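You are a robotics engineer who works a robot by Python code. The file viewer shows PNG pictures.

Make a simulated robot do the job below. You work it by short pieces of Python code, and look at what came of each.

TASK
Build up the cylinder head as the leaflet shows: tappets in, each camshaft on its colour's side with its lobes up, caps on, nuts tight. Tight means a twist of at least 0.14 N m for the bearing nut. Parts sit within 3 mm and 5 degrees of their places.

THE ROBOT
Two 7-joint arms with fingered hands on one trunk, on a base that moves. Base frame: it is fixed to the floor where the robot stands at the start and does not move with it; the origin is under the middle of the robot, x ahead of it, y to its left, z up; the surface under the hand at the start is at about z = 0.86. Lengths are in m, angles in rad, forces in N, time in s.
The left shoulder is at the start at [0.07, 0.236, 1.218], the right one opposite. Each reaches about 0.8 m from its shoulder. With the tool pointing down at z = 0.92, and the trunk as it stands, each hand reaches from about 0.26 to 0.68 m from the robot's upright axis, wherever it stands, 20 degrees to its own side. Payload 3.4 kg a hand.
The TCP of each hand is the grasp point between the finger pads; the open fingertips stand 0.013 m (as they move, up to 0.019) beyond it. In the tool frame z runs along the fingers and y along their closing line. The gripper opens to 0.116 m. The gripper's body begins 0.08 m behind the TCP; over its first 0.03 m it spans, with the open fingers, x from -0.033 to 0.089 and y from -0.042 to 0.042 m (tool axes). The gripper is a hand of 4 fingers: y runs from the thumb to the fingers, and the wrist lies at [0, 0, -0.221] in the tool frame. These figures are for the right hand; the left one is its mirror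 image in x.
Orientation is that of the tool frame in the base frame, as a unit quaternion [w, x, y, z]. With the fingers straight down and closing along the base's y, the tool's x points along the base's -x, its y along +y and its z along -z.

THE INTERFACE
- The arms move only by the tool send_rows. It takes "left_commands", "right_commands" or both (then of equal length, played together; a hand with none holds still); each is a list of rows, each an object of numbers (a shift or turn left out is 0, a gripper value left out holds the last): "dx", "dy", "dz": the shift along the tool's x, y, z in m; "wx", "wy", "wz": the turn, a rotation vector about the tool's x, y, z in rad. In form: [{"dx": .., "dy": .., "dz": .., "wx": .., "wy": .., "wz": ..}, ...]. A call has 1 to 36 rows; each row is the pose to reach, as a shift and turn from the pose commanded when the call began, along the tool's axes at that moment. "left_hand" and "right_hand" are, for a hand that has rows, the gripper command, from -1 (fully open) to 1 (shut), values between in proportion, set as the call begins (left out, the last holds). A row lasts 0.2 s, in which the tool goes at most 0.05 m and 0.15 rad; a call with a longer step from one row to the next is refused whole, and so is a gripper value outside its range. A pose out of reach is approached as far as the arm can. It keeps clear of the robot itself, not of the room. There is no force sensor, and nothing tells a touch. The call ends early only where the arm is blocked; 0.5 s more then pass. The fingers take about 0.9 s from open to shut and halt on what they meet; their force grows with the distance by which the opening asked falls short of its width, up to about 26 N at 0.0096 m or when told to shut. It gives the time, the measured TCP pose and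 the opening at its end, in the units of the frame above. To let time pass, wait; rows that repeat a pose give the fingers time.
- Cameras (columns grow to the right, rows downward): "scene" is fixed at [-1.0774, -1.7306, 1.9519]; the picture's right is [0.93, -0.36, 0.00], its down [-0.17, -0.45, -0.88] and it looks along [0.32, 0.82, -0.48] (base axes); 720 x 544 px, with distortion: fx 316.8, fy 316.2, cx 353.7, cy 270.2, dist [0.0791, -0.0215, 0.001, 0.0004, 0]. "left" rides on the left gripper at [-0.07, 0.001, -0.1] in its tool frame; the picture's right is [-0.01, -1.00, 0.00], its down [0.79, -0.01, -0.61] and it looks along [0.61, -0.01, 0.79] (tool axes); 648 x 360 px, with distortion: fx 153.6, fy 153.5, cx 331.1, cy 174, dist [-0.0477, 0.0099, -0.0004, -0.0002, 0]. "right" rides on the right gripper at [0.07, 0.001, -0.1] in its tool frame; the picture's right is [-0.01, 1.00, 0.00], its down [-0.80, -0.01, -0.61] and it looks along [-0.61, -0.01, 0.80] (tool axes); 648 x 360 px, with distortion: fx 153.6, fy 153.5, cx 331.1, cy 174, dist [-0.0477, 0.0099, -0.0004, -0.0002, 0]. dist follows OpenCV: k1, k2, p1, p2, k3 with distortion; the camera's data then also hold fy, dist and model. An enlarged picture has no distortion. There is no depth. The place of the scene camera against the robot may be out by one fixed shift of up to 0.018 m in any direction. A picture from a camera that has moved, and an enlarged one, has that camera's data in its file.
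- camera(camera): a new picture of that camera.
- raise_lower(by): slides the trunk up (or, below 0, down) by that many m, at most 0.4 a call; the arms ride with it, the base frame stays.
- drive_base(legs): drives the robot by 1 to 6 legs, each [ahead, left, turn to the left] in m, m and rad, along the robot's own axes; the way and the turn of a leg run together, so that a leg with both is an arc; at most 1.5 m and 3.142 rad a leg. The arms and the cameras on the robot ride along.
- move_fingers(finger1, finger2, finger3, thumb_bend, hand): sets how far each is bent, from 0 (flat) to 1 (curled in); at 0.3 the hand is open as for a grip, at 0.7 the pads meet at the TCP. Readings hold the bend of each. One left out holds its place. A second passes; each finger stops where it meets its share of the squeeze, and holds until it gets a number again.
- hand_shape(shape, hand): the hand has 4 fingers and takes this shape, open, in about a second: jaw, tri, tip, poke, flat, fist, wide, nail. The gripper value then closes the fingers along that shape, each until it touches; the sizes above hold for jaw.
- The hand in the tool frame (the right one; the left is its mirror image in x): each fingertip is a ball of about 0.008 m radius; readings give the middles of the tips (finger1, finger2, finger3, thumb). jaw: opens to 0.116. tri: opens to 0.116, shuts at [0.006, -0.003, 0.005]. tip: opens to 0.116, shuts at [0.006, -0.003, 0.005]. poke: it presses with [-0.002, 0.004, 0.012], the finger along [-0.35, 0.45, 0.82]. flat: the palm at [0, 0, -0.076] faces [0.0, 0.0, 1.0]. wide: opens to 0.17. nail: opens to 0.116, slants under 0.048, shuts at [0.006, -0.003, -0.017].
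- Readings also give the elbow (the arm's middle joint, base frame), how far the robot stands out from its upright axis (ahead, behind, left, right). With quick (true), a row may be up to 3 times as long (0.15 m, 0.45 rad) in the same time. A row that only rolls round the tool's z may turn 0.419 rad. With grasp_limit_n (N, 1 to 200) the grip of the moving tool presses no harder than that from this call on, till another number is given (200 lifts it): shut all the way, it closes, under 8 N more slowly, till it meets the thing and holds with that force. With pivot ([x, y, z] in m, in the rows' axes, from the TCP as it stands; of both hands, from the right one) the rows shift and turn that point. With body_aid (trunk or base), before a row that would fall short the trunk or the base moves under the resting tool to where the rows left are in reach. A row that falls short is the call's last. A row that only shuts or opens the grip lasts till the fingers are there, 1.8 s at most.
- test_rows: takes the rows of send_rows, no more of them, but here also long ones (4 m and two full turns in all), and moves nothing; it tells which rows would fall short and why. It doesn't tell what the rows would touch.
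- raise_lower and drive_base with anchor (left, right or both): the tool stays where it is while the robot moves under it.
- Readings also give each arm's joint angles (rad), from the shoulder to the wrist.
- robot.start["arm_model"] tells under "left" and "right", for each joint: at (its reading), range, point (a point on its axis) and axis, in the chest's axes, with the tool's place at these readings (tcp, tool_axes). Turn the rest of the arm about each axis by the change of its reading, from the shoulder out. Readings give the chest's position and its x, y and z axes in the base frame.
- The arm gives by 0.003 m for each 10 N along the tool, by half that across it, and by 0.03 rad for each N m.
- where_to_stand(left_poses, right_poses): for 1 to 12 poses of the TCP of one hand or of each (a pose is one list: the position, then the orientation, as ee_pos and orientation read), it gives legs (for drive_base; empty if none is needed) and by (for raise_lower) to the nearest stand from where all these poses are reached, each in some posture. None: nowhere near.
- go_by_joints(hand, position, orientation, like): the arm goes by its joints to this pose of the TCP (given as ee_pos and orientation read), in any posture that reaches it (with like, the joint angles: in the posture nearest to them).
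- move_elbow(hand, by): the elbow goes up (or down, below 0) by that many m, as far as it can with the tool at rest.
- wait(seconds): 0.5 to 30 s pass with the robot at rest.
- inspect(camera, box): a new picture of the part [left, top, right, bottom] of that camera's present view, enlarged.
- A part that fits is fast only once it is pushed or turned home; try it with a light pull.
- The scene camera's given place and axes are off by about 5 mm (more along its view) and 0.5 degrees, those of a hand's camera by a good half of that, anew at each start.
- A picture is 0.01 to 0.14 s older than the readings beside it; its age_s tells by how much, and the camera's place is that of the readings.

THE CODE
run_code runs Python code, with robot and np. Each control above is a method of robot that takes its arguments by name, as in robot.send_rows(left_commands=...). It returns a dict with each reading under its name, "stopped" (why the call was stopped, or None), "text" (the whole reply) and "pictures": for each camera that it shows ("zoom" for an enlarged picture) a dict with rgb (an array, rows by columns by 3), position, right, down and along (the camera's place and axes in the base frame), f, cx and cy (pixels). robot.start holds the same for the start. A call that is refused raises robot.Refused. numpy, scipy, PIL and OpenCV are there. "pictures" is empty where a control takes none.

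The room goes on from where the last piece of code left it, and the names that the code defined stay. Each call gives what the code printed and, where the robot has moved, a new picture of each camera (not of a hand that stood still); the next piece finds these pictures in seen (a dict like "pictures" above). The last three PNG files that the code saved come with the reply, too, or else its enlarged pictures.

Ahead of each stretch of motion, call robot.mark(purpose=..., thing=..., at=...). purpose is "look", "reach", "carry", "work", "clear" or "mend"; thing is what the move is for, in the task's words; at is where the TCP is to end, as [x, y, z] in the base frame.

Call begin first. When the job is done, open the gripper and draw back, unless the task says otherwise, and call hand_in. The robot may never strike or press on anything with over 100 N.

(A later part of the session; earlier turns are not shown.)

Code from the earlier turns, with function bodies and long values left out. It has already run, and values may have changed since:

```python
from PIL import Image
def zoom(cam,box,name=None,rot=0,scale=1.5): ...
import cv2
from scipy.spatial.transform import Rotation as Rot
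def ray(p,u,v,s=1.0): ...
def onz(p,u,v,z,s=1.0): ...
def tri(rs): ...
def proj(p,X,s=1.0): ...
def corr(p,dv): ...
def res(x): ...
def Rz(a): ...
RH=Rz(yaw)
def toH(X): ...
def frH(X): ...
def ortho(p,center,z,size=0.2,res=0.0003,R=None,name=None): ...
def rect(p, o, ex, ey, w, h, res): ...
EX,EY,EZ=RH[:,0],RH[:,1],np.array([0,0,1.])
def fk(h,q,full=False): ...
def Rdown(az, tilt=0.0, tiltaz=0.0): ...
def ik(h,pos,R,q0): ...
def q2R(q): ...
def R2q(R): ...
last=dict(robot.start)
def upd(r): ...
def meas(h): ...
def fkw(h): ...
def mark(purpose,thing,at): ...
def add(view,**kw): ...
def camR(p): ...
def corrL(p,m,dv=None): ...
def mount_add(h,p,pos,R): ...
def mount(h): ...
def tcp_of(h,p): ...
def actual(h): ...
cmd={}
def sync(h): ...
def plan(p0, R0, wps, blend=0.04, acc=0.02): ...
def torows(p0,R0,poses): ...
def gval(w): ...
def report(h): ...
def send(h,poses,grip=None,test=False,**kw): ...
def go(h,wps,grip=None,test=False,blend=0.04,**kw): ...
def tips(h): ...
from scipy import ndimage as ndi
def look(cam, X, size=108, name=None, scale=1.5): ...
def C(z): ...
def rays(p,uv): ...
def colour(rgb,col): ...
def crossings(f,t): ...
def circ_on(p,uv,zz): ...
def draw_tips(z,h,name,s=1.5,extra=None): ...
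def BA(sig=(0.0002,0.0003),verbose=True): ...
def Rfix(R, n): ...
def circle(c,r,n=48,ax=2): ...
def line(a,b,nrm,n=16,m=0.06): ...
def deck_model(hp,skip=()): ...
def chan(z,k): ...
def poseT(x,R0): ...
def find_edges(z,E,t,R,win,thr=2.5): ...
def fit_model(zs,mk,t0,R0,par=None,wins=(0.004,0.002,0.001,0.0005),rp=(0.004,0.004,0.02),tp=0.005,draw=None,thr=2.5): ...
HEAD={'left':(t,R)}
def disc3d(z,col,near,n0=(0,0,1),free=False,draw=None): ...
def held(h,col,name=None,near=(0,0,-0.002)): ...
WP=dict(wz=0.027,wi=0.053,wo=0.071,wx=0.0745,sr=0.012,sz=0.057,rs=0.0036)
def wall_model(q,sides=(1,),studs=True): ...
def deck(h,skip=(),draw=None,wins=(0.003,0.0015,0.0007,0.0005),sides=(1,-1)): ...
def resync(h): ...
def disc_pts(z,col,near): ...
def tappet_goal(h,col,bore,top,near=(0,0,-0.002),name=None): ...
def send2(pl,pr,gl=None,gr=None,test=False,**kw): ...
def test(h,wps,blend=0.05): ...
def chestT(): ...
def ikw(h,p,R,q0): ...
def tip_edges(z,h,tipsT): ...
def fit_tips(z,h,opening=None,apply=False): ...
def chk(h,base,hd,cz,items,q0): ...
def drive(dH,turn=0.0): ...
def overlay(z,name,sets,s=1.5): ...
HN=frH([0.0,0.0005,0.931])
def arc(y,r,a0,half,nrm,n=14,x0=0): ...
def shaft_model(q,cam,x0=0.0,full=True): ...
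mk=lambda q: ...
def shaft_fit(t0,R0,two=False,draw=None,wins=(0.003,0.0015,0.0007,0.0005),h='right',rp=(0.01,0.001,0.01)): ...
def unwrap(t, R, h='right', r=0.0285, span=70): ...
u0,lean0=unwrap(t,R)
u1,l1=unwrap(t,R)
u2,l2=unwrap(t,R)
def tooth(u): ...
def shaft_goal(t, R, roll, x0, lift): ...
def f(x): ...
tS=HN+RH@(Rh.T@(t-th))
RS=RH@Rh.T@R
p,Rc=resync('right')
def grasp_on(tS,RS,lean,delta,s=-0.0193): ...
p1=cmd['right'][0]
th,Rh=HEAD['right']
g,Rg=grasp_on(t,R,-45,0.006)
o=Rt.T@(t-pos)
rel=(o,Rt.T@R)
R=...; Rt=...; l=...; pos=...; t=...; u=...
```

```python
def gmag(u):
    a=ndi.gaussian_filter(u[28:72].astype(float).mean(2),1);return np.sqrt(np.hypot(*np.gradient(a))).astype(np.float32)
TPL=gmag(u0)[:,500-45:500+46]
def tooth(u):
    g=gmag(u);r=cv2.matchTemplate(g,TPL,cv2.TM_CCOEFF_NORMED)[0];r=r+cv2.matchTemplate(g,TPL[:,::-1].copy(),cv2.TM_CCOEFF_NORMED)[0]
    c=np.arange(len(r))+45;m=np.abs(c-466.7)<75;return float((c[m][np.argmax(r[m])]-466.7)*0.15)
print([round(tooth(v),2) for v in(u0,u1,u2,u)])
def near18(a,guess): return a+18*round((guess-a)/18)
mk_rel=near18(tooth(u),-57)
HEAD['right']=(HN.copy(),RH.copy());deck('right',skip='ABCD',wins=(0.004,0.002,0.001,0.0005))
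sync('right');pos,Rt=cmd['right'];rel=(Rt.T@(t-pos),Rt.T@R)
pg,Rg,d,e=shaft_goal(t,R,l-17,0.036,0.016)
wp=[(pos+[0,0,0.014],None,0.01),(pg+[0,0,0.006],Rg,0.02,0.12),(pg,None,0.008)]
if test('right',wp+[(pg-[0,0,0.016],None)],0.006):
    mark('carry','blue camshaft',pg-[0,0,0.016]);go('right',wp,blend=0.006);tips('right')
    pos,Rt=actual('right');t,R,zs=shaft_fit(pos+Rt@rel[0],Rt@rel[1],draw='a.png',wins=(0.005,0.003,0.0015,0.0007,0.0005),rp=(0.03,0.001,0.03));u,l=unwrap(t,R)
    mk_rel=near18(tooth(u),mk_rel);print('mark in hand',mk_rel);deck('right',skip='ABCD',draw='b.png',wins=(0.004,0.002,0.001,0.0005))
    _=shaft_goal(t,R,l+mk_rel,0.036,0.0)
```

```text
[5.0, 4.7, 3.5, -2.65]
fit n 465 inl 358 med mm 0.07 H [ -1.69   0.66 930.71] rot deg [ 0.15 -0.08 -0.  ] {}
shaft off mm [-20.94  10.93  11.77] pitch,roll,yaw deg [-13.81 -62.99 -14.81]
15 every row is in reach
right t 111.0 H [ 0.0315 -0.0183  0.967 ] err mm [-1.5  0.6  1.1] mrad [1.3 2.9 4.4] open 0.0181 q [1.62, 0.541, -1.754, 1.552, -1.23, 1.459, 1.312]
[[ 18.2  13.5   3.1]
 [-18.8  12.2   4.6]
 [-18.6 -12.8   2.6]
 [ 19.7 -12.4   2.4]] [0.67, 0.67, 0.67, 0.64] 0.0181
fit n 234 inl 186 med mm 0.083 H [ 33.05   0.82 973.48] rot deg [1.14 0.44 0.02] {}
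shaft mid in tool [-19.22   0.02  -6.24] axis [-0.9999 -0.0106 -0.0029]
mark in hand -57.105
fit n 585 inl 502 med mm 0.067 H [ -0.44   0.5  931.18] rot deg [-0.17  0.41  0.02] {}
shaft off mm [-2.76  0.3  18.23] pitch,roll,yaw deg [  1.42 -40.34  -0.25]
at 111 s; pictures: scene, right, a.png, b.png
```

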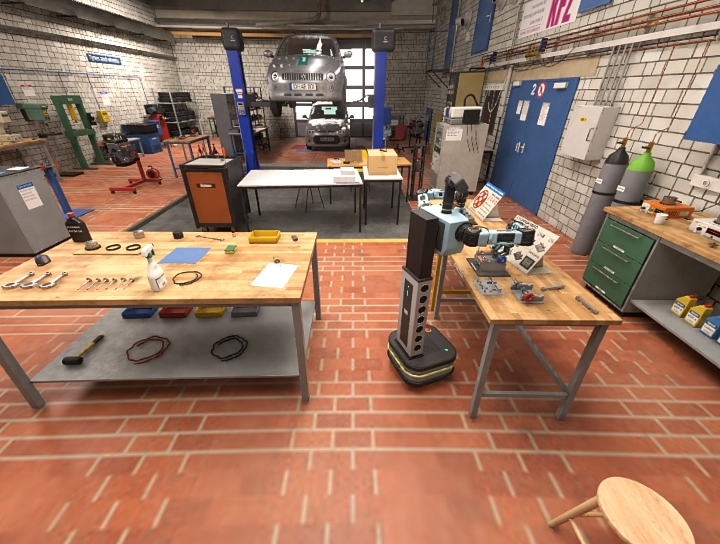

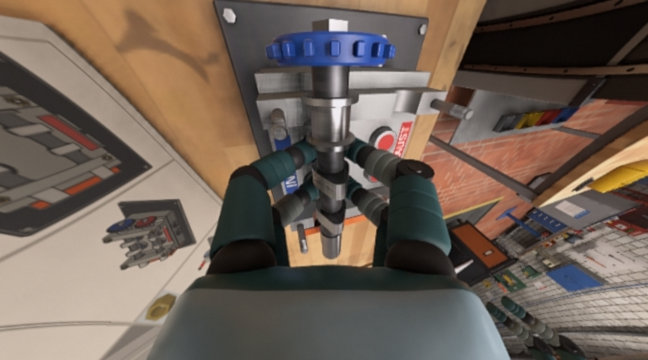

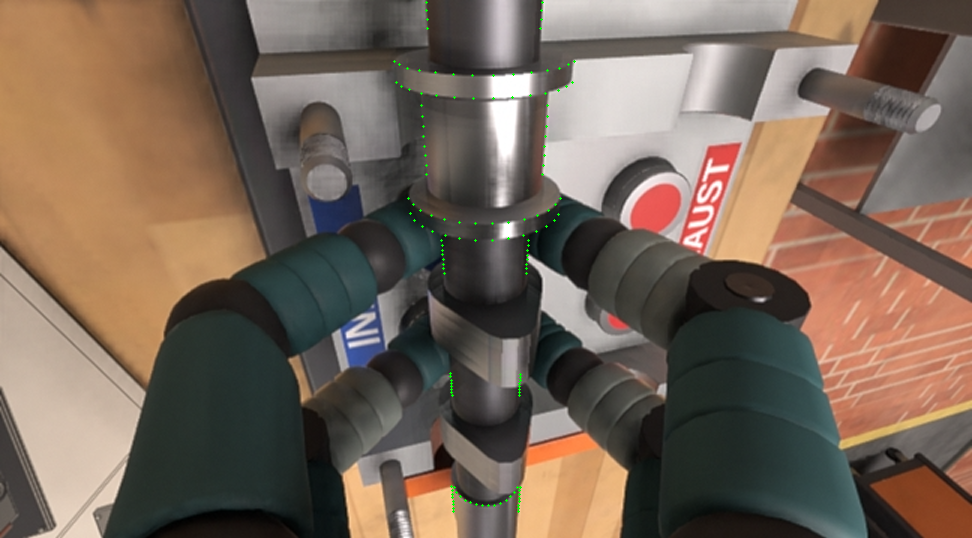

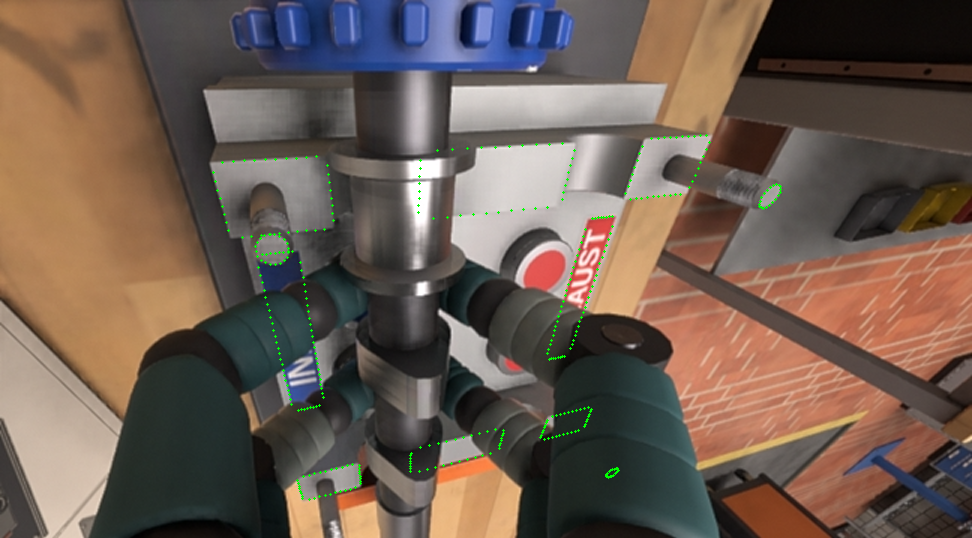

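```python
sync('right');R=R@Rot.from_rotvec([0,np.radians(l-15),0]).as_matrix()
th,Rh=HEAD['right'];pos,Rt=cmd['right']
dR=Rh@Rot.from_rotvec([np.radians(1.2),0,0]).as_matrix()@R.T
pg=th+Rh@[0.036,0,WP['wz']+0.0045]+dR@(pos-t);Rg=dR@Rt;rel=(Rt.T@(t-pos),Rt.T@R)
go('right',[(pg+[0,0,0.010],Rg,0.005),(pg,None,0.004)],blend=0.002);tips('right')
pos,Rt=actual('right');t,R,zs=shaft_fit(pos+Rt@rel[0],Rt@rel[1],draw='a.png',rp=(0.03,0.001,0.03));u,l=unwrap(t,R)
mk_rel=near18(tooth(u),mk_rel);print('mark in hand',mk_rel);deck('right',skip='ABCD',wins=(0.004,0.002,0.001,0.0005))
_,_,d,e=shaft_goal(t,R,l,0.036,0.0)
```

```text
right t 112.2 H [ 0.0341 -0.0195  0.9536] err mm [-0.2 -0.9  0.3] mrad [-6.   0.3  5.7] open 0.0182 q [1.607, 0.534, -1.773, 1.552, -1.271, 1.433, 1.321]
[[ 18.2  13.5   3.1]
 [-19.   11.7   2.7]
 [-18.6 -12.8   2.6]
 [ 19.7 -12.4   2.4]] [0.67, 0.68, 0.67, 0.64] 0.0182
fit n 231 inl 187 med mm 0.092 H [ 35.56  -0.38 960.12] rot deg [-0.09 -0.03  0.05] {}
shaft mid in tool [-19.16  -0.1   -6.46] axis [-0.9999 -0.01   -0.0012]
mark in hand -56.955
fit n 549 inl 415 med mm 0.088 H [ -0.96  -0.53 931.25] rot deg [-0.06 -0.08  0.06] {}
shaft off mm [0.4  0.06 4.78] pitch,roll,yaw deg [ 0.77 15.1   0.43]
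at 112 s; pictures: scene, right, a.png
```

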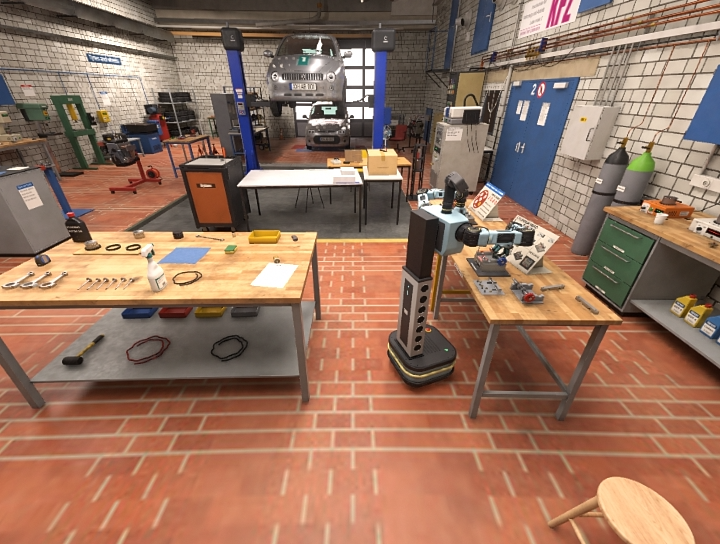

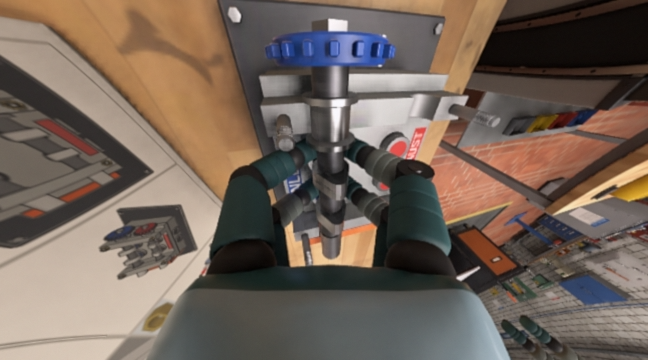

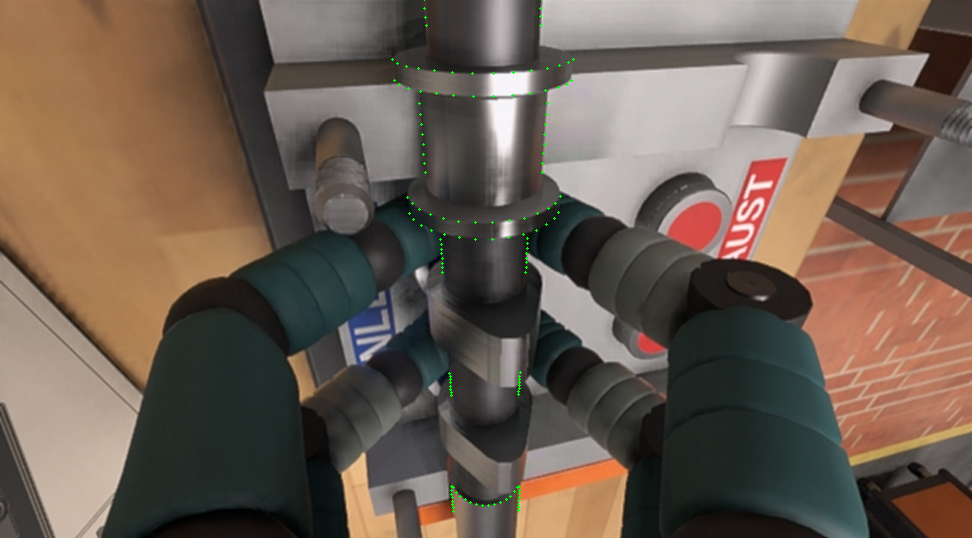

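```python
p,Rc=cmd['right']
go('right',[(p+[0,0,-0.0018],None,0.002)])
send('right',[cmd['right']],grip=gval(0.032))
deck('right',skip='ABCD',wins=(0.004,0.002,0.001,0.0005));th,Rh=HEAD['right']
t,R,zs=shaft_fit(th+Rh@[0.036,0,0.0263],Rh@Rot.from_rotvec([np.radians(1.8),0,0]).as_matrix(),draw='a.png',rp=(0.03,0.001,0.03));u,l=unwrap(t,R)
mk_rel=near18(tooth(u),mk_rel);print('mark in hand',mk_rel,l);Image.fromarray(u).save('b.png')
_,_,d,e=shaft_goal(t,R,l+mk_rel,0.036,0.0)
z1=look('scene',HN+[0,0,0.04],44,'c.png',1.2)
```

```text
right t 112.8 H [ 0.0347 -0.0197  0.953 ] err mm [ 0.4 -1.1  1.5] mrad [-3.5  1.7  4.9] open 0.0182 q [1.606, 0.534, -1.775, 1.553, -1.272, 1.429, 1.321]
right t 114.1 H [ 0.0342 -0.0175  0.9509] err mm [-0.1  1.1 -0.6] mrad [-5.6 -1.5  3.6] open 0.0317 q [1.604, 0.532, -1.775, 1.55, -1.274, 1.429, 1.318]
fit n 553 inl 445 med mm 0.08 H [ -0.42   1.67 930.5 ] rot deg [ 0.06 -0.04 -0.15] {}
fit n 261 inl 203 med mm 0.089 H [ 35.81   1.27 957.44] rot deg [-0.24 -0.09  0.17] {}
shaft mid in tool [-18.86  -0.12  -6.54] axis [-0.9998 -0.0096 -0.0149]
mark in hand -56.355 15.129107246482405
shaft off mm [ 0.12 -0.35  2.83] pitch,roll,yaw deg [  1.55 -41.31  -0.4 ]
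at 114 s; pictures: scene, right, a.png, b.png, c.png
```

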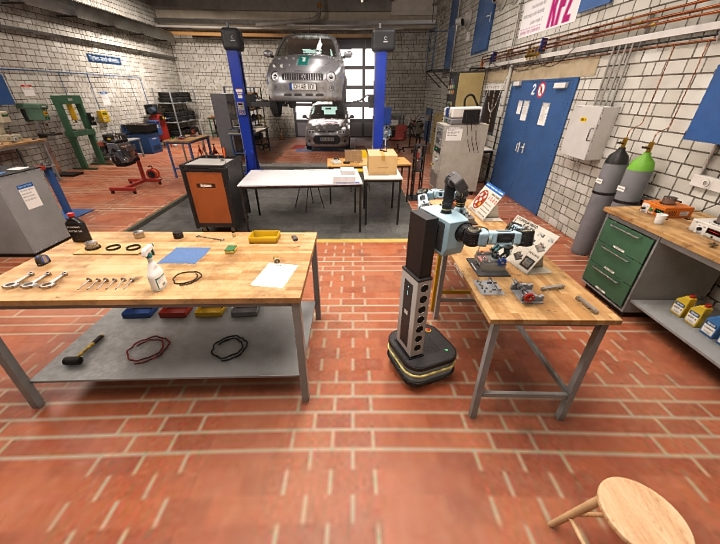

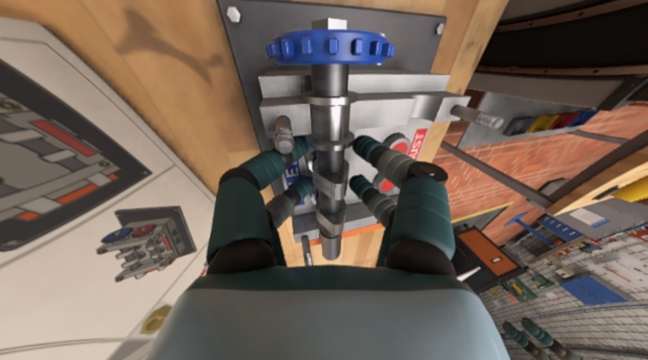

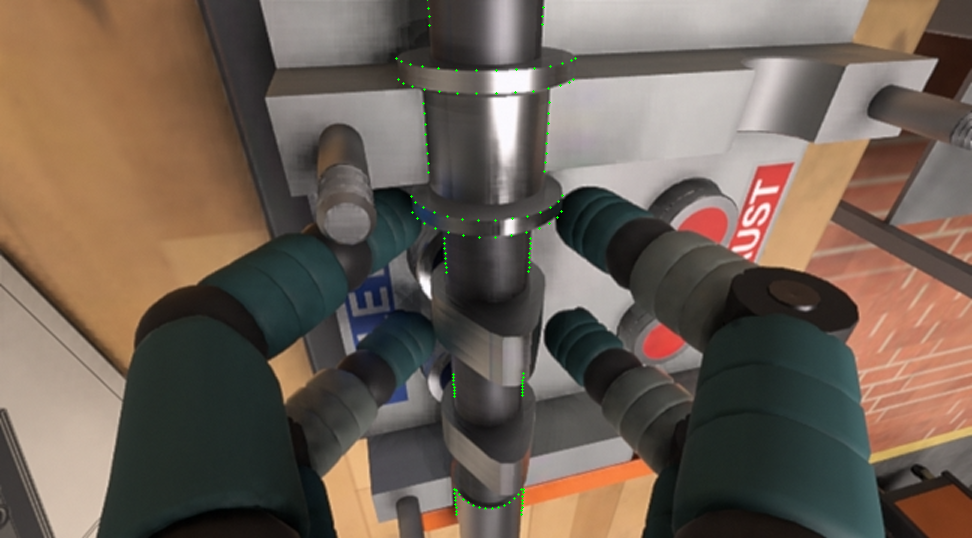

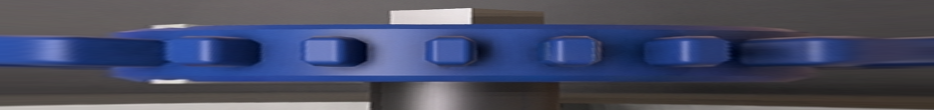

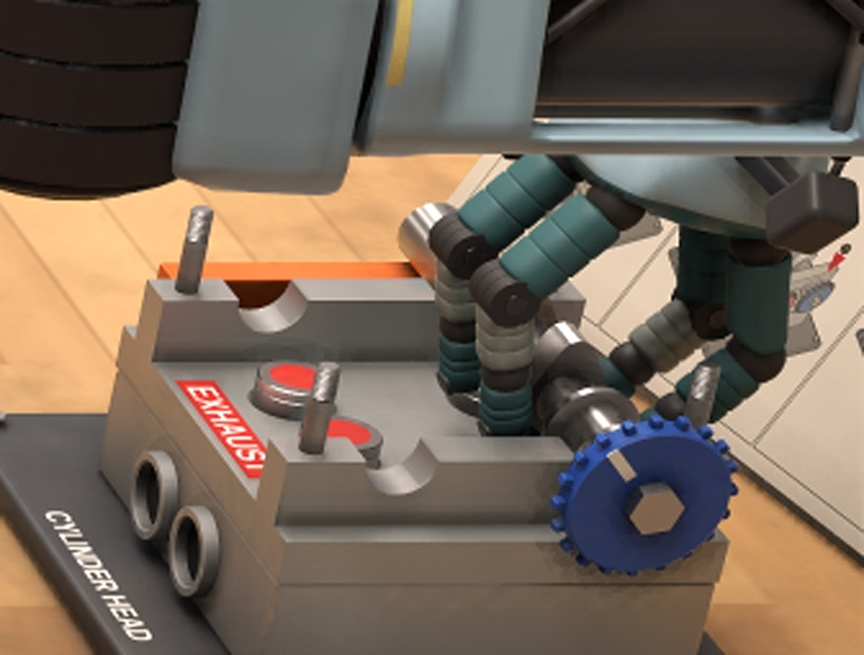

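```python
sync('right');roll0=l+mk_rel
ps=[]
for f in(0.08,0.25,0.45,0.65,0.85,0.96,1.0):
    ps.append(grasp_on(t,R,l+f*(-23-l),0.0105+min(1,f*1.5)*(0.002-0.0105)))
mark('work','blue camshaft',ps[-1][0])
send('right',ps)
t,R,zs=shaft_fit(t,R,rp=(0.03,0.001,0.03));pos,Rt=actual('right');o=Rt.T@(t-pos);rel=(o,Rt.T@R)
u,l=unwrap(t,R);mk_rel=near18(tooth(u),roll0-l);print('mark in hand',mk_rel,l)
if abs(o[0]+0.0193)<0.0025 and abs(o[1])<0.003 and 0<o[2]<0.005:
    send('right',[cmd['right']],grip=gval(0.012));tips('right')
    pos,Rt=actual('right');t,R,zs=shaft_fit(pos+Rt@rel[0],Rt@rel[1],rp=(0.03,0.001,0.03),draw='a.png');u,l=unwrap(t,R);mk_rel=near18(tooth(u),mk_rel);print('mark in hand',mk_rel,l)
    HEAD['right']=(HN.copy(),RH.copy());deck('right',skip='ABCD',wins=(0.004,0.002,0.001,0.0005))
    pg,Rg,d,e=shaft_goal(t,R,l+mk_rel,0.036,0.0)
```

```text
right t 115.8 H [ 0.0339 -0.0201  0.9605] err mm [-0.9 -2.   1.3] mrad [2.6 2.4 1. ] open 0.031 q [1.796, 0.522, -1.969, 2.061, -1.93, 1.34, 1.981]
fit n 268 inl 174 med mm 0.121 H [ 33.22  -0.56 958.17] rot deg [0.04 0.02 0.07] {}
shaft mid in tool [-19.49   1.75   2.47] axis [-1.      0.001   0.0017]
mark in hand -18.255 -22.87903207354507
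right t 117.3 H [ 0.0353 -0.0212  0.9602] err mm [ 0.4 -3.1  1. ] mrad [ 3.3  5.4 -0. ] open 0.018 q [1.792, 0.522, -1.969, 2.059, -1.929, 1.339, 1.979]
[[ 18.   16.4   4.9]
 [-19.5  15.6   4.7]
 [-19.  -14.    3.3]
 [ 19.4 -13.6   2.7]] [0.65, 0.65, 0.66, 0.64] 0.018
fit n 242 inl 172 med mm 0.099 H [ 34.91  -1.55 958.66] rot deg [ 0.24  0.09 -0.06] {}
shaft mid in tool [-19.59   1.13   1.89] axis [-1.     -0.0017 -0.0017]
mark in hand -17.354999999999997 -22.9693013279068
fit n 551 inl 461 med mm 0.062 H [ -1.06  -1.41 932.17] rot deg [ 0.1   0.28 -0.06] {}
shaft off mm [-0.15 -0.06  2.41] pitch,roll,yaw deg [  1.71 -40.19  -0.52]
at 117 s; pictures: scene, right, a.png
```

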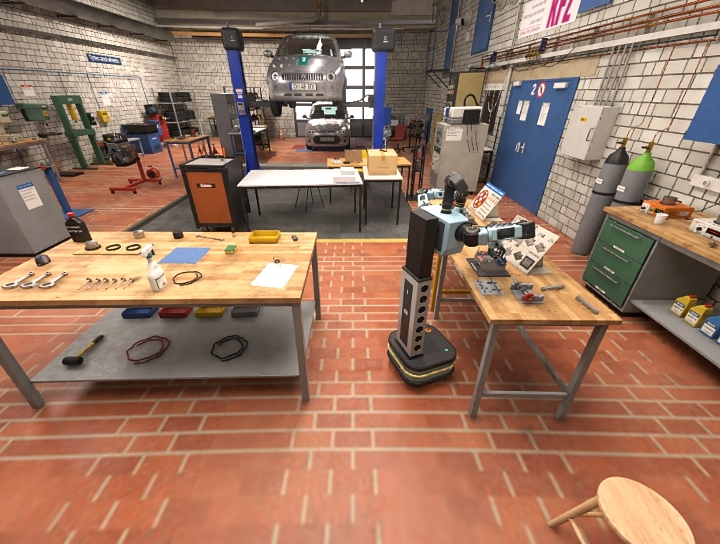

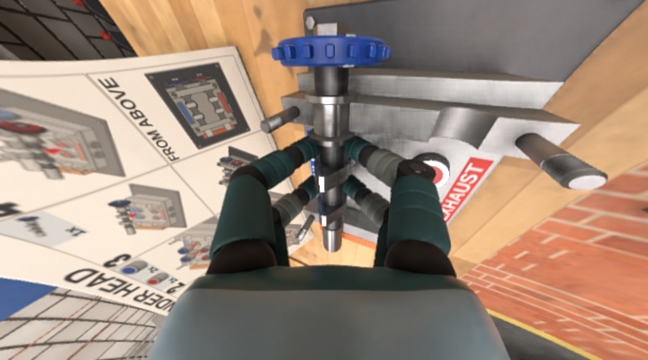

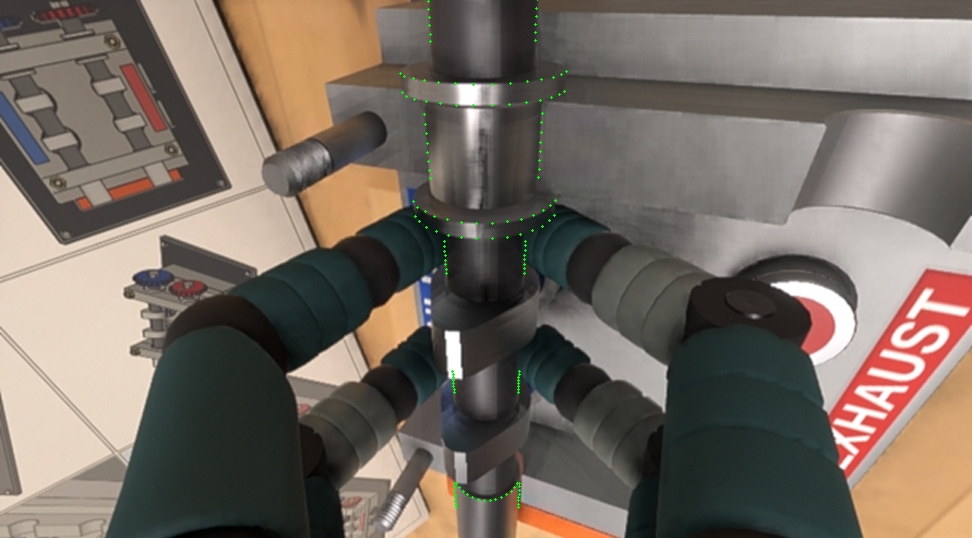

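```python
def roll_to(t,R,roll,x0,goal=0.0,end=0.0,n=8):
    th,Rh=HEAD['right'];pos,Rt=sync('right');Rs=R@Rot.from_rotvec([0,np.radians(roll),0]).as_matrix()
    o=Rs.T@(pos-t);Ro=Rs.T@Rt;d0=Rh.T@(t-th)-[x0,0,WP['wz']]
    e=Rot.from_matrix(Rh.T@Rs).as_euler('ZXY');ps=[]
    prof=lambda a:max(0,0.0065*np.cos(a)+0.01*abs(np.sin(a))-0.0065)
    for k in range(1,n+1):
        f=0.5-0.5*np.cos(np.pi*k/n);a=e[2]+f*(np.radians(goal)-e[2]);w=prof(a)/max(prof(e[2]),1e-4) if abs(e[2])>0.1 else 1-f
        Rk=Rh@Rot.from_euler('ZXY',[e[0]*(1-f),e[1]*w,a]).as_matrix();tk=th+Rh@np.array([x0+d0[0]*(1-f),d0[1]*(1-f),WP['wz']+d0[2]*w+end*f])
        ps.append((tk+Rk@o,Rk@Ro))
    return ps
pos,Rt=actual('right');rel=(Rt.T@(t-pos),Rt.T@R)
ps=roll_to(t,R,l+mk_rel,0.036,0.0,0.0003);mark('work','blue camshaft',ps[-1][0]);send('right',ps)
pos,Rt=actual('right');t,R,zs=shaft_fit(pos+Rt@rel[0],Rt@rel[1],rp=(0.03,0.001,0.03),draw='a.png');u,l=unwrap(t,R);mk_rel=near18(tooth(u),mk_rel);print('mark in hand',mk_rel,l)
deck('right',skip='ABCD',wins=(0.004,0.002,0.001,0.0005))
pg,Rg,d,e=shaft_goal(t,R,l+mk_rel,0.036,0.0)
z1=look('scene',HN+[0,0,0.04],44,'c.png',1.2)
```

```text
right t 119.5 H [ 0.0358 -0.0203  0.9565] err mm [-0.9  0.8 -1.5] mrad [-0.1 -4.1 -3.2] open 0.0189 q [1.609, 0.518, -1.773, 1.506, -1.23, 1.461, 1.307]
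fit n 239 inl 192 med mm 0.094 H [ 34.93  -0.85 954.84] rot deg [-0.22 -0.09  0.17] {}
shaft mid in tool [-19.47   0.34   1.91] axis [-1.      0.0001  0.0029]
mark in hand -14.954999999999998 -22.882295139720092
fit n 568 inl 452 med mm 0.091 H [ -1.46  -0.66 930.43] rot deg [-0.16  0.11  0.01] {}
shaft off mm [ 0.22 -0.19  0.4 ] pitch,roll,yaw deg [-0.06  2.05 -0.02]
at 120 s; pictures: scene, right, a.png, c.png
```

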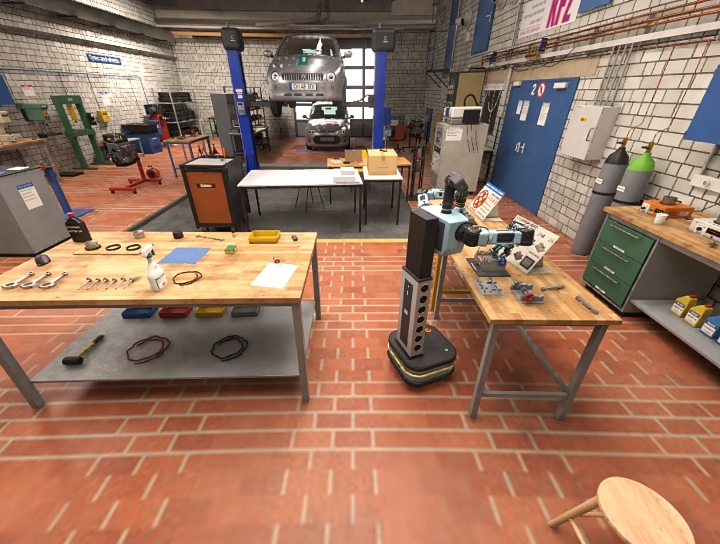

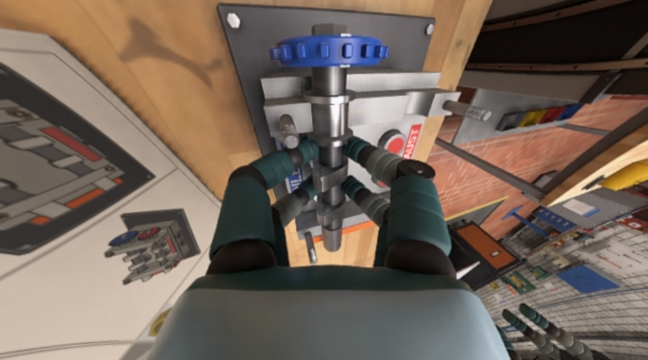

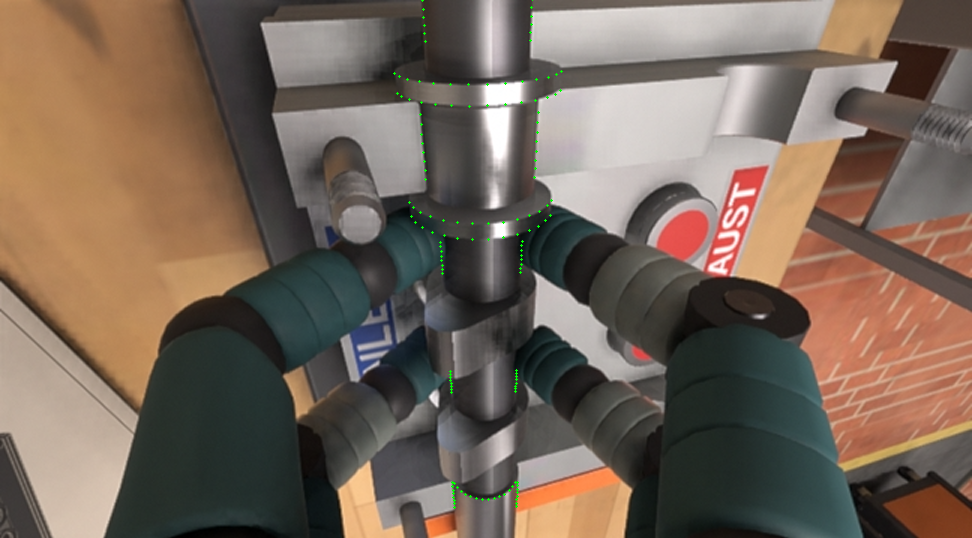

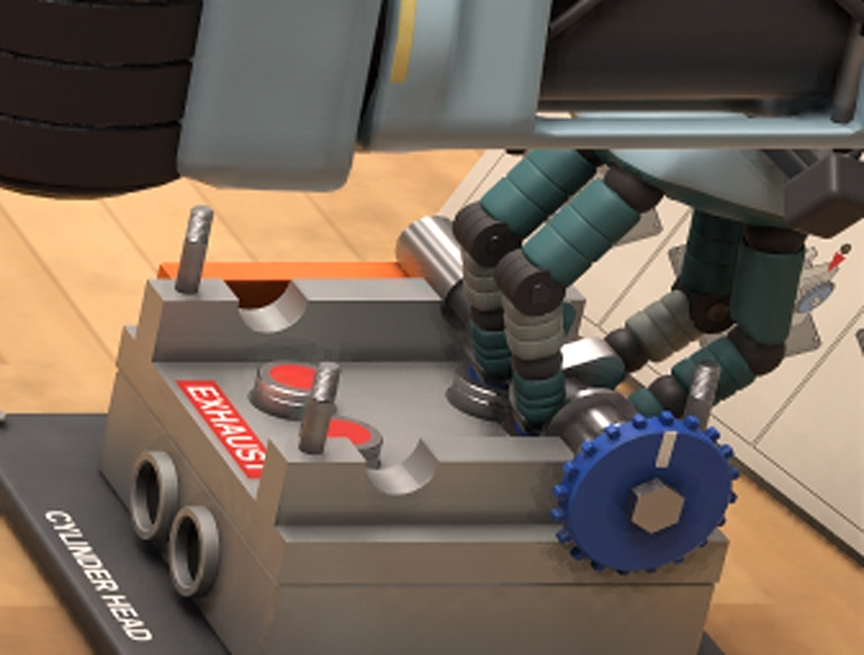

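```python
def mark_angle(x0,name=None):
    X=HN+RH@[x0,-0.099,WP['wz']];z=look('scene',X,26);p=C(z);g=rect(p,X,EX,EZ,0.07,0.07,0.0001).astype(float)
    sat=(g.max(2)-g.min(2))/(g.max(2)+1);col=(g[...,2]>g[...,0]*1.25) if x0>0 else (g[...,0]>g[...,1]*2.2)
    yy,xx=np.mgrid[:g.shape[0],:g.shape[1]];lab,n=ndi.label(ndi.binary_opening(col,iterations=3));big=lab==np.argmax(np.bincount(lab.ravel())[1:])+1
    cy,cx=ndi.center_of_mass(ndi.binary_fill_holes(ndi.binary_closing(big,iterations=25)))
    rr=np.hypot(xx-cx,yy-cy);m=(~col)&(g.mean(2)>110)&(rr>120)&(rr<245)&(np.abs(np.arctan2(xx-cx,cy-yy))<0.6)
    lab,n=ndi.label(ndi.binary_opening(m,iterations=4));m=lab==np.argmax(np.bincount(lab.ravel())[1:])+1
    if name: Image.fromarray(g.astype(np.uint8)).save(name)
    Q=np.stack([xx[m],yy[m]],1).astype(float);Q-=Q.mean(0);v=np.linalg.svd(Q,full_matrices=False)[2][0];v*=-np.sign(v[1])
    return round(float(np.degrees(np.arctan2(v[0],-v[1]))),1)
print('scene mark',mark_angle(0.036))
ps=roll_to(t,R,l+mk_rel,0.036,0.0,-0.0003,n=2);send('right',ps)
mark('clear','blue camshaft',cmd['right'][0]);send('right',[cmd['right']],grip=gval(0.033))
t,R,zs=shaft_fit(t,R,rp=(0.03,0.001,0.03));u,l=unwrap(t,R);mk_rel=near18(tooth(u),mk_rel+2);print('mark in hand',mk_rel,l)
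deck('right',skip='ABCD',wins=(0.004,0.002,0.001,0.0005));_=shaft_goal(t,R,l+mk_rel,0.036,0.0)
print('scene mark',mark_angle(0.036,'a.png'))
```

```text
scene mark 1.3
right t 120.5 H [ 0.0372 -0.0196  0.9571] err mm [1.7 0.5 1.2] mrad [-3.4  2.3 -2.1] open 0.0189 q [1.632, 0.52, -1.803, 1.532, -1.244, 1.431, 1.33]
right t 121.6 H [ 0.0356 -0.0191  0.9575] err mm [0.  1.1 1.7] mrad [-3.   2.2 -1.6] open 0.0333 q [1.63, 0.52, -1.803, 1.534, -1.246, 1.429, 1.328]
fit n 285 inl 220 med mm 0.104 H [ 35.12   0.43 956.59] rot deg [0.02 0.01 0.01] {}
shaft mid in tool [-19.49   0.24   1.  ] axis [-1.      0.002   0.0011]
mark in hand -12.854999999999999 -24.81710784724644
fit n 591 inl 465 med mm 0.083 H [ -1.29   0.65 932.12] rot deg [ 0.03 -0.04  0.04] {}
shaft off mm [ 0.26 -0.23  0.44] pitch,roll,yaw deg [-0.07  2.27 -0.05]
scene mark 1.1
at 122 s; pictures: scene, right, a.png
```

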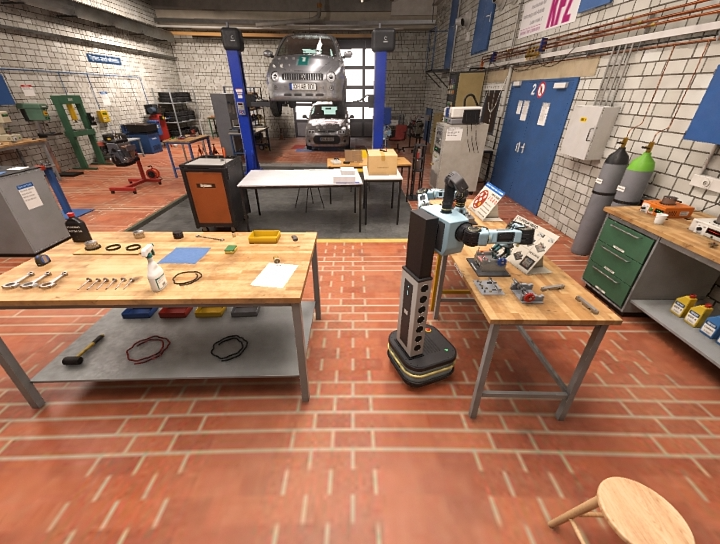

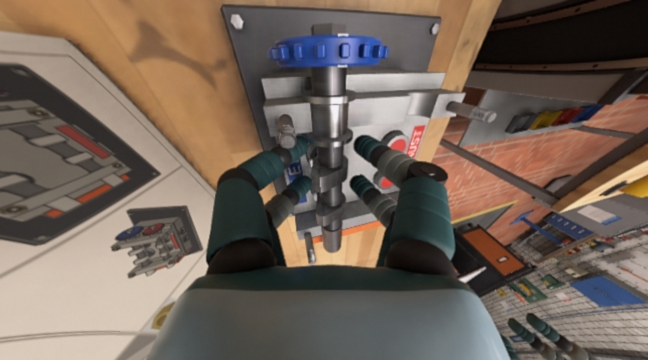

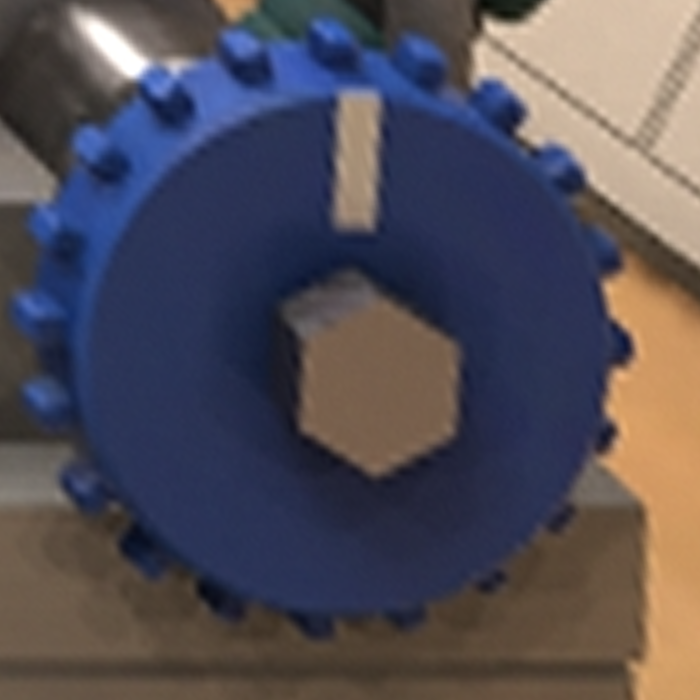

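```python
p,Rc=resync('right')
tR=frH([0.0528,-0.3497,0.911])
for lean in(46,42,38,34):
    g,Rg=grasp_on(tR,RH,lean,0.006)
    wp=[(p-Rc@[0,0,0.03],None,0.02),(p-Rc@[0,0,0.035]+[0,0,0.04],None,0.035),(frH([0.10,-0.28,1.02]),Rg),(g-Rg@[0,0,0.04],None,0.035)]
    print(lean,end=' ')
    if test('right',wp+[(g,None)],0.03): break
print(ikw('right',g,Rg,last['right_joint angles']))
```

```text
46 15 every row is in reach
(array([ 1.4429,  1.1078, -1.9265,  1.1831, -1.1241,  1.8572,  0.3935]), np.float64(2.2512787831590395e-06))
at 122 s; pictures: scene
```

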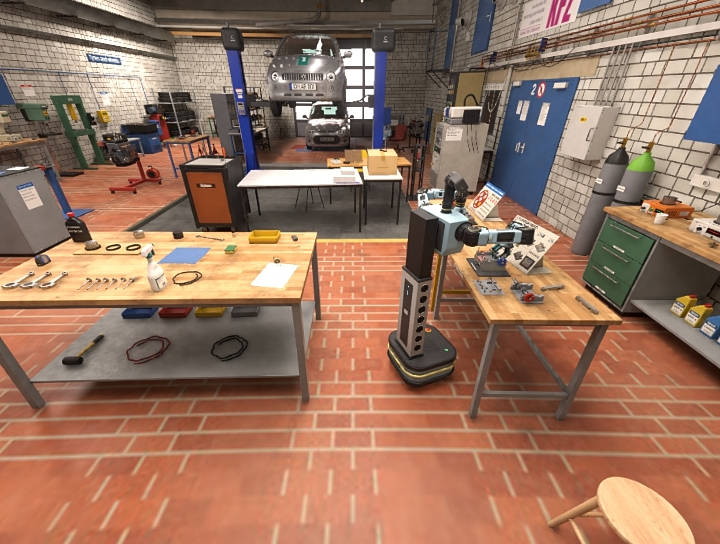

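```python
mark('reach','red camshaft',g);go('right',wp,blend=0.03)
t,R,zs=shaft_fit(tR,RH,wins=(0.004,0.003,0.0015,0.0007,0.0005),rp=(0.005,0.001,0.005),draw='a.png')
sync('right');g,Rg=grasp_on(t,RH,46,0.006)
if np.linalg.norm(t-tR)<0.005:
    go('right',[(g-Rg@[0,0,0.02],Rg,0.012),(g,None,0.008)],blend=0.005)
    t,R,zs=shaft_fit(t,RH,rp=(0.005,0.001,0.005),draw='b.png');pos,Rt=actual('right');o=Rt.T@(t-pos);rel=(o,Rt.T@R)
    u,l=unwrap(t,R);mk_rel=near18(tooth(u),50-l);print('mark in hand',mk_rel,l);Image.fromarray(u).save('c.png')
    if abs(o[0]+0.0193)<0.002 and abs(o[1])<0.003 and -0.004<o[2]<0.0:
        send('right',[cmd['right']],grip=gval(0.008));tips('right')
        pos,Rt=actual('right');t,R,zs=shaft_fit(pos+Rt@rel[0],Rt@rel[1],rp=(0.03,0.001,0.03),draw='b.png')
        u,l=unwrap(t,R);mk_rel=near18(tooth(u),mk_rel);print('mark in hand',mk_rel,l)
```

```text
right t 125.6 H [ 0.0799 -0.3688  0.9368] err mm [-0.6  0.2 -0.9] mrad [ 3.   0.2 -0.4] open 0.0339 q [1.607, 1.012, -2.115, 1.054, -1.023, 1.901, 0.326]
fit n 319 inl 222 med mm 0.117 H [  55.25 -350.11  910.94] rot deg [-0.26 -0.1   0.16] {}
shaft mid in tool [-18.62  -1.56  35.72] axis [-1.     -0.0032  0.0075]
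right t 127.0 H [ 0.0546 -0.3683  0.9094] err mm [ 0.4  1.1 -0.5] mrad [ 2.7  1.8 -0.7] open 0.0339 q [1.574, 1.075, -2.122, 1.182, -1.037, 1.813, 0.372]
fit n 282 inl 203 med mm 0.105 H [  54.89 -349.49  910.23] rot deg [-0.18 -0.06  0.13] {}
shaft mid in tool [-18.77   0.34  -0.72] axis [-1.     -0.0021  0.0062]
mark in hand 4.0950000000000015 46.16967470539613
right t 128.3 H [ 0.0534 -0.3697  0.9078] err mm [-0.8 -0.3 -2.1] mrad [6.  1.8 0.2] open 0.0172 q [1.573, 1.077, -2.122, 1.185, -1.037, 1.81, 0.37]
[[ 19.7  13.8   4.3]
 [-18.9  14.6   3.8]
 [-19.3 -13.    4. ]
 [ 19.2 -13.8   3.4]] [0.66, 0.66, 0.66, 0.64] 0.0172
fit n 267 inl 202 med mm 0.088 H [  54.61 -350.97  909.7 ] rot deg [-0.07 -0.03  0.  ] {}
shaft mid in tool [-18.76   0.42  -2.13] axis [-1.     -0.003   0.0071]
mark in hand 2.7450000000000014 46.19839231323187
at 128 s; pictures: scene, right, a.png, c.png, b.png
```

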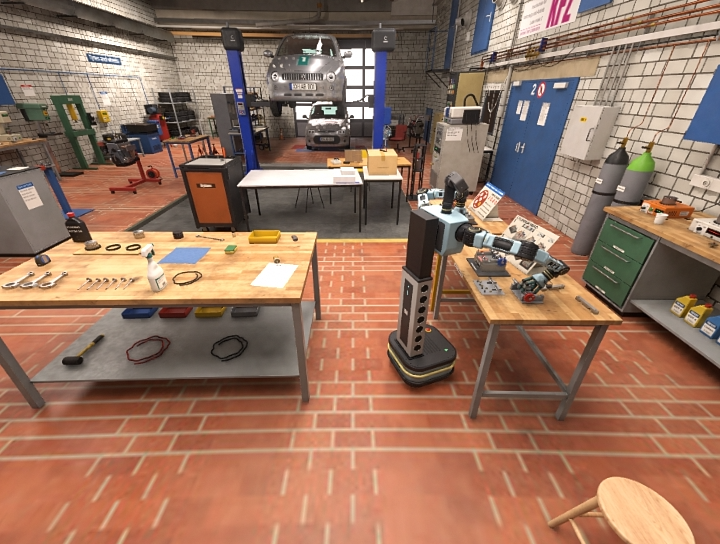

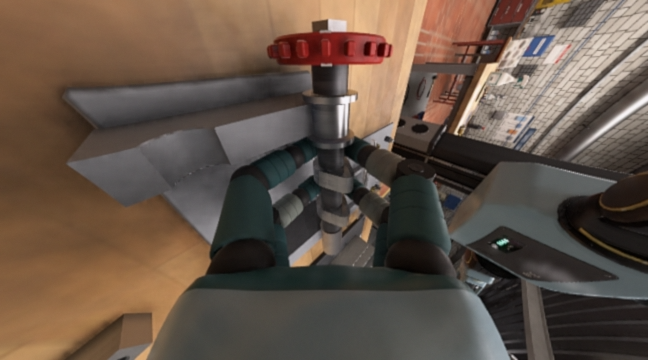

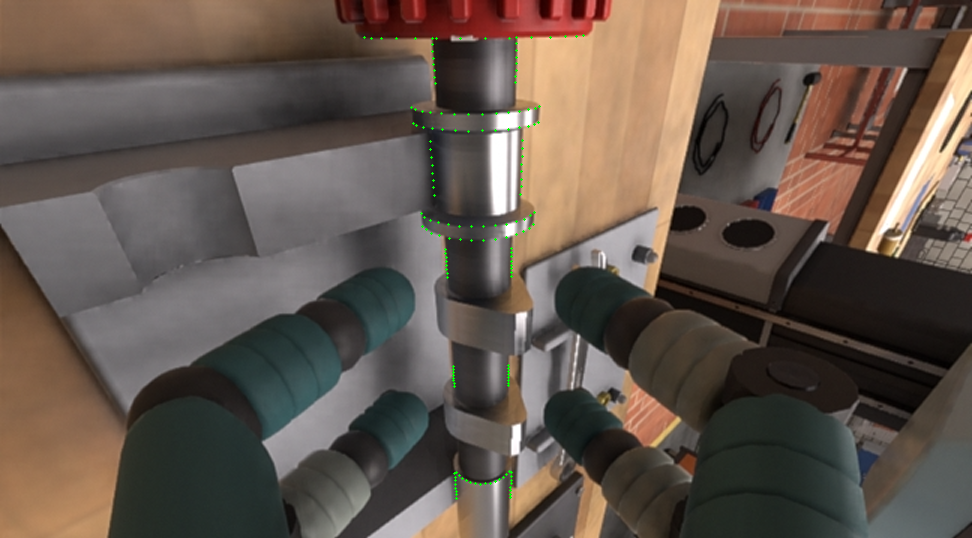

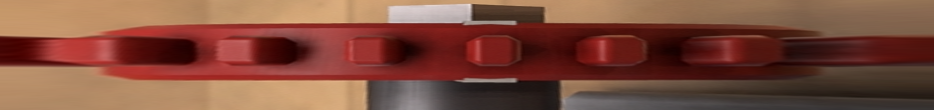

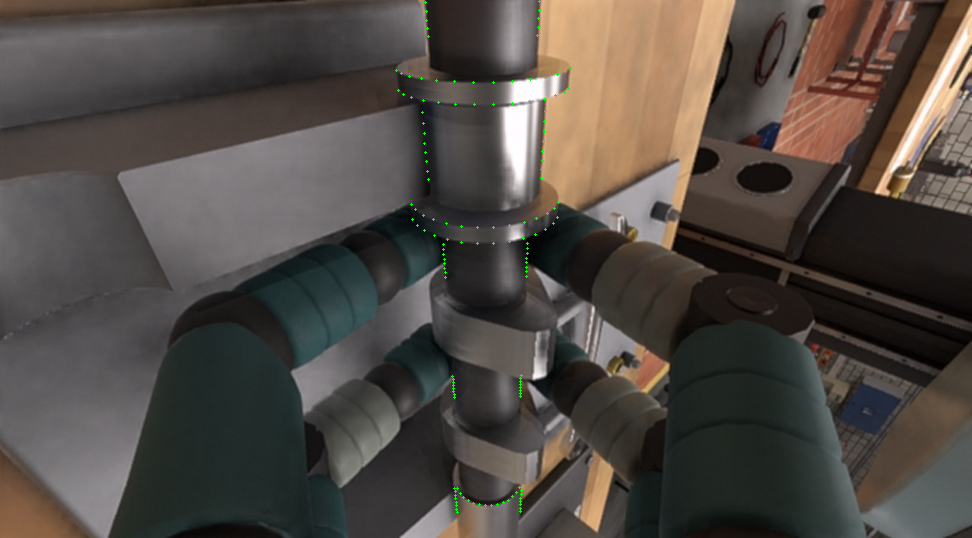

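```python
HEAD['right']=(HN.copy(),RH.copy());pos,Rt=sync('right');rel=(Rt.T@(t-pos),Rt.T@R)
pg,Rg,d,e=shaft_goal(t,R,l+mk_rel,-0.036,0.02)
mark('carry','red camshaft',pg-[0,0,0.02])
go('right',[(pos+[0,0,0.015],None,0.01),(pos+RH@[-0.005,0,0.055],Rdown(-90,22,0),0.02)],blend=0.01);tips('right')
pos,Rt=actual('right');t,R,zs=shaft_fit(pos+Rt@rel[0],Rt@rel[1],rp=(0.03,0.001,0.03),wins=(0.005,0.003,0.0015,0.0007,0.0005),draw='a.png')
u,l=unwrap(t,R);mk_rel=near18(tooth(u),mk_rel);print('mark in hand',mk_rel,l);o=Rt.T@(t-pos)
```

```text
shaft off mm [  90.61 -351.47  -45.56] pitch,roll,yaw deg [-0.14 48.85  0.15]
right t 130.1 H [ 0.0511 -0.368   0.966 ] err mm [2.7 1.7 3.2] mrad [-1.2 -0.7  4.2] open 0.0176 q [1.854, 1.487, -2.016, 1.777, -1.353, 1.71, 0.651]
[[ 19.7  13.8   4.3]
 [-18.9  14.6   3.8]
 [-19.3 -13.    4. ]
 [ 19.2 -13.8   3.4]] [0.66, 0.66, 0.66, 0.64] 0.0176
fit n 258 inl 214 med mm 0.083 H [  51.68 -349.21  968.18] rot deg [-0.17 -0.06 -0.05] {}
shaft mid in tool [-18.77   0.22  -2.28] axis [-0.9999 -0.005   0.0095]
mark in hand 2.145000000000002 46.26253068675331
at 130 s; pictures: scene, right, a.png
```

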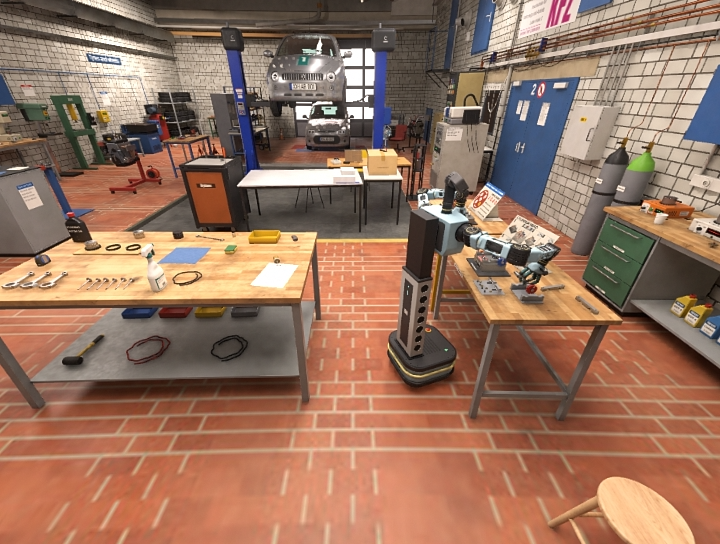

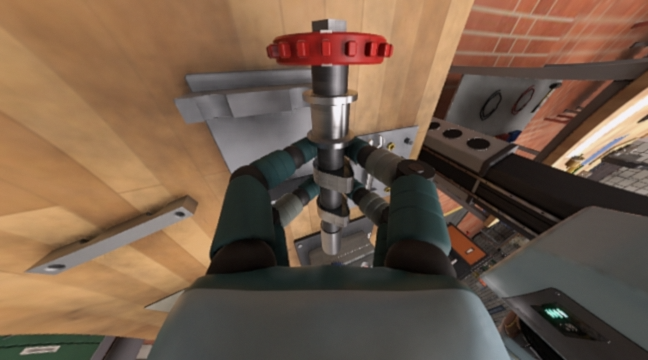

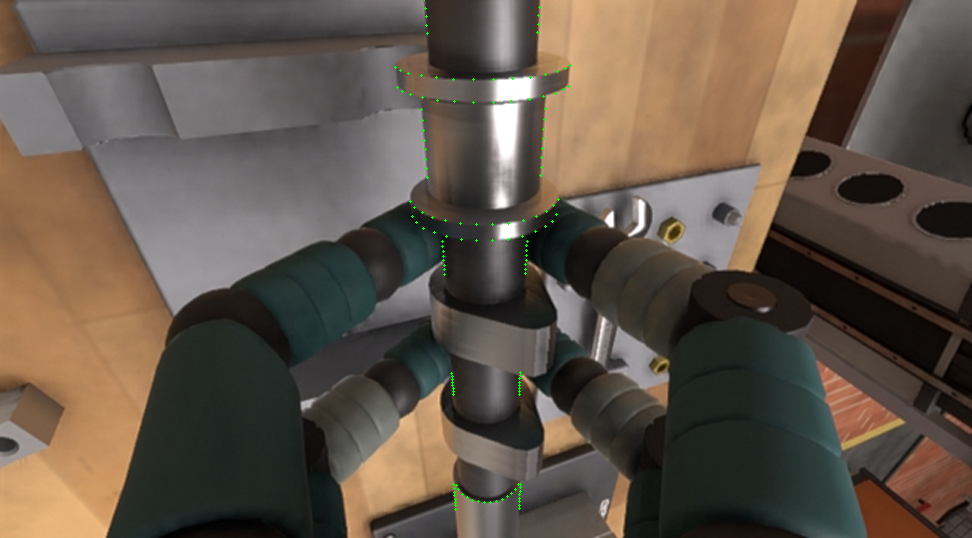

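```python
rel=(Rt.T@(t-pos),Rt.T@R);sync('right')
pg,Rg,d,e=shaft_goal(t,R,l+mk_rel,-0.036,0.019)
wp=[(pg+RH@[0.03,-0.25,0.056],Rg,0.04),(pg+[0,0,0.056],None,0.04),(pg,None,0.015)]
if test('right',wp+[(pg-[0,0,0.02],None)],0.03):
    go('right',wp,blend=0.025);tips('right')
    pos,Rt=actual('right');t,R,zs=shaft_fit(pos+Rt@rel[0],Rt@rel[1],draw='a.png',wins=(0.005,0.003,0.0015,0.0007,0.0005),rp=(0.03,0.001,0.03));u,l=unwrap(t,R)
    mk_rel=near18(tooth(u),mk_rel);print('mark in hand',mk_rel);deck('right',skip='ABCD',draw='b.png',wins=(0.004,0.002,0.001,0.0005))
    sync('right');pg,Rg,d,e=shaft_goal(t,R,l+mk_rel,-0.036,0.0)
```

```text
shaft off mm [  87.68 -349.71   12.92] pitch,roll,yaw deg [-0.7  24.11  0.04]
16 every row is in reach
right t 134.3 H [-0.0369 -0.0194  0.9701] err mm [-1.3 -1.1 -1.7] mrad [-2.7 -0.6 -2.4] open 0.0176 q [1.845, 0.525, -1.922, 2.044, -1.492, 1.281, 1.838]
[[ 19.7  13.8   4.3]
 [-18.9  14.6   3.8]
 [-18.6 -13.9   3.9]
 [ 19.2 -13.8   3.4]] [0.66, 0.66, 0.66, 0.64] 0.0176
fit n 245 inl 210 med mm 0.088 H [-37.09  -0.62 972.88] rot deg [ 0.18  0.07 -0.18] {}
shaft mid in tool [-18.76   0.06  -2.66] axis [-0.9999 -0.0082  0.0065]
mark in hand 1.8450000000000015
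fit n 493 inl 370 med mm 0.086 H [ -1.89  -0.45 931.52] rot deg [ 0.01  0.05 -0.06] {}
shaft off mm [ 0.76 -0.2  17.07] pitch,roll,yaw deg [ 0.01 -0.39 -0.26]
at 134 s; pictures: scene, right, a.png, b.png
```

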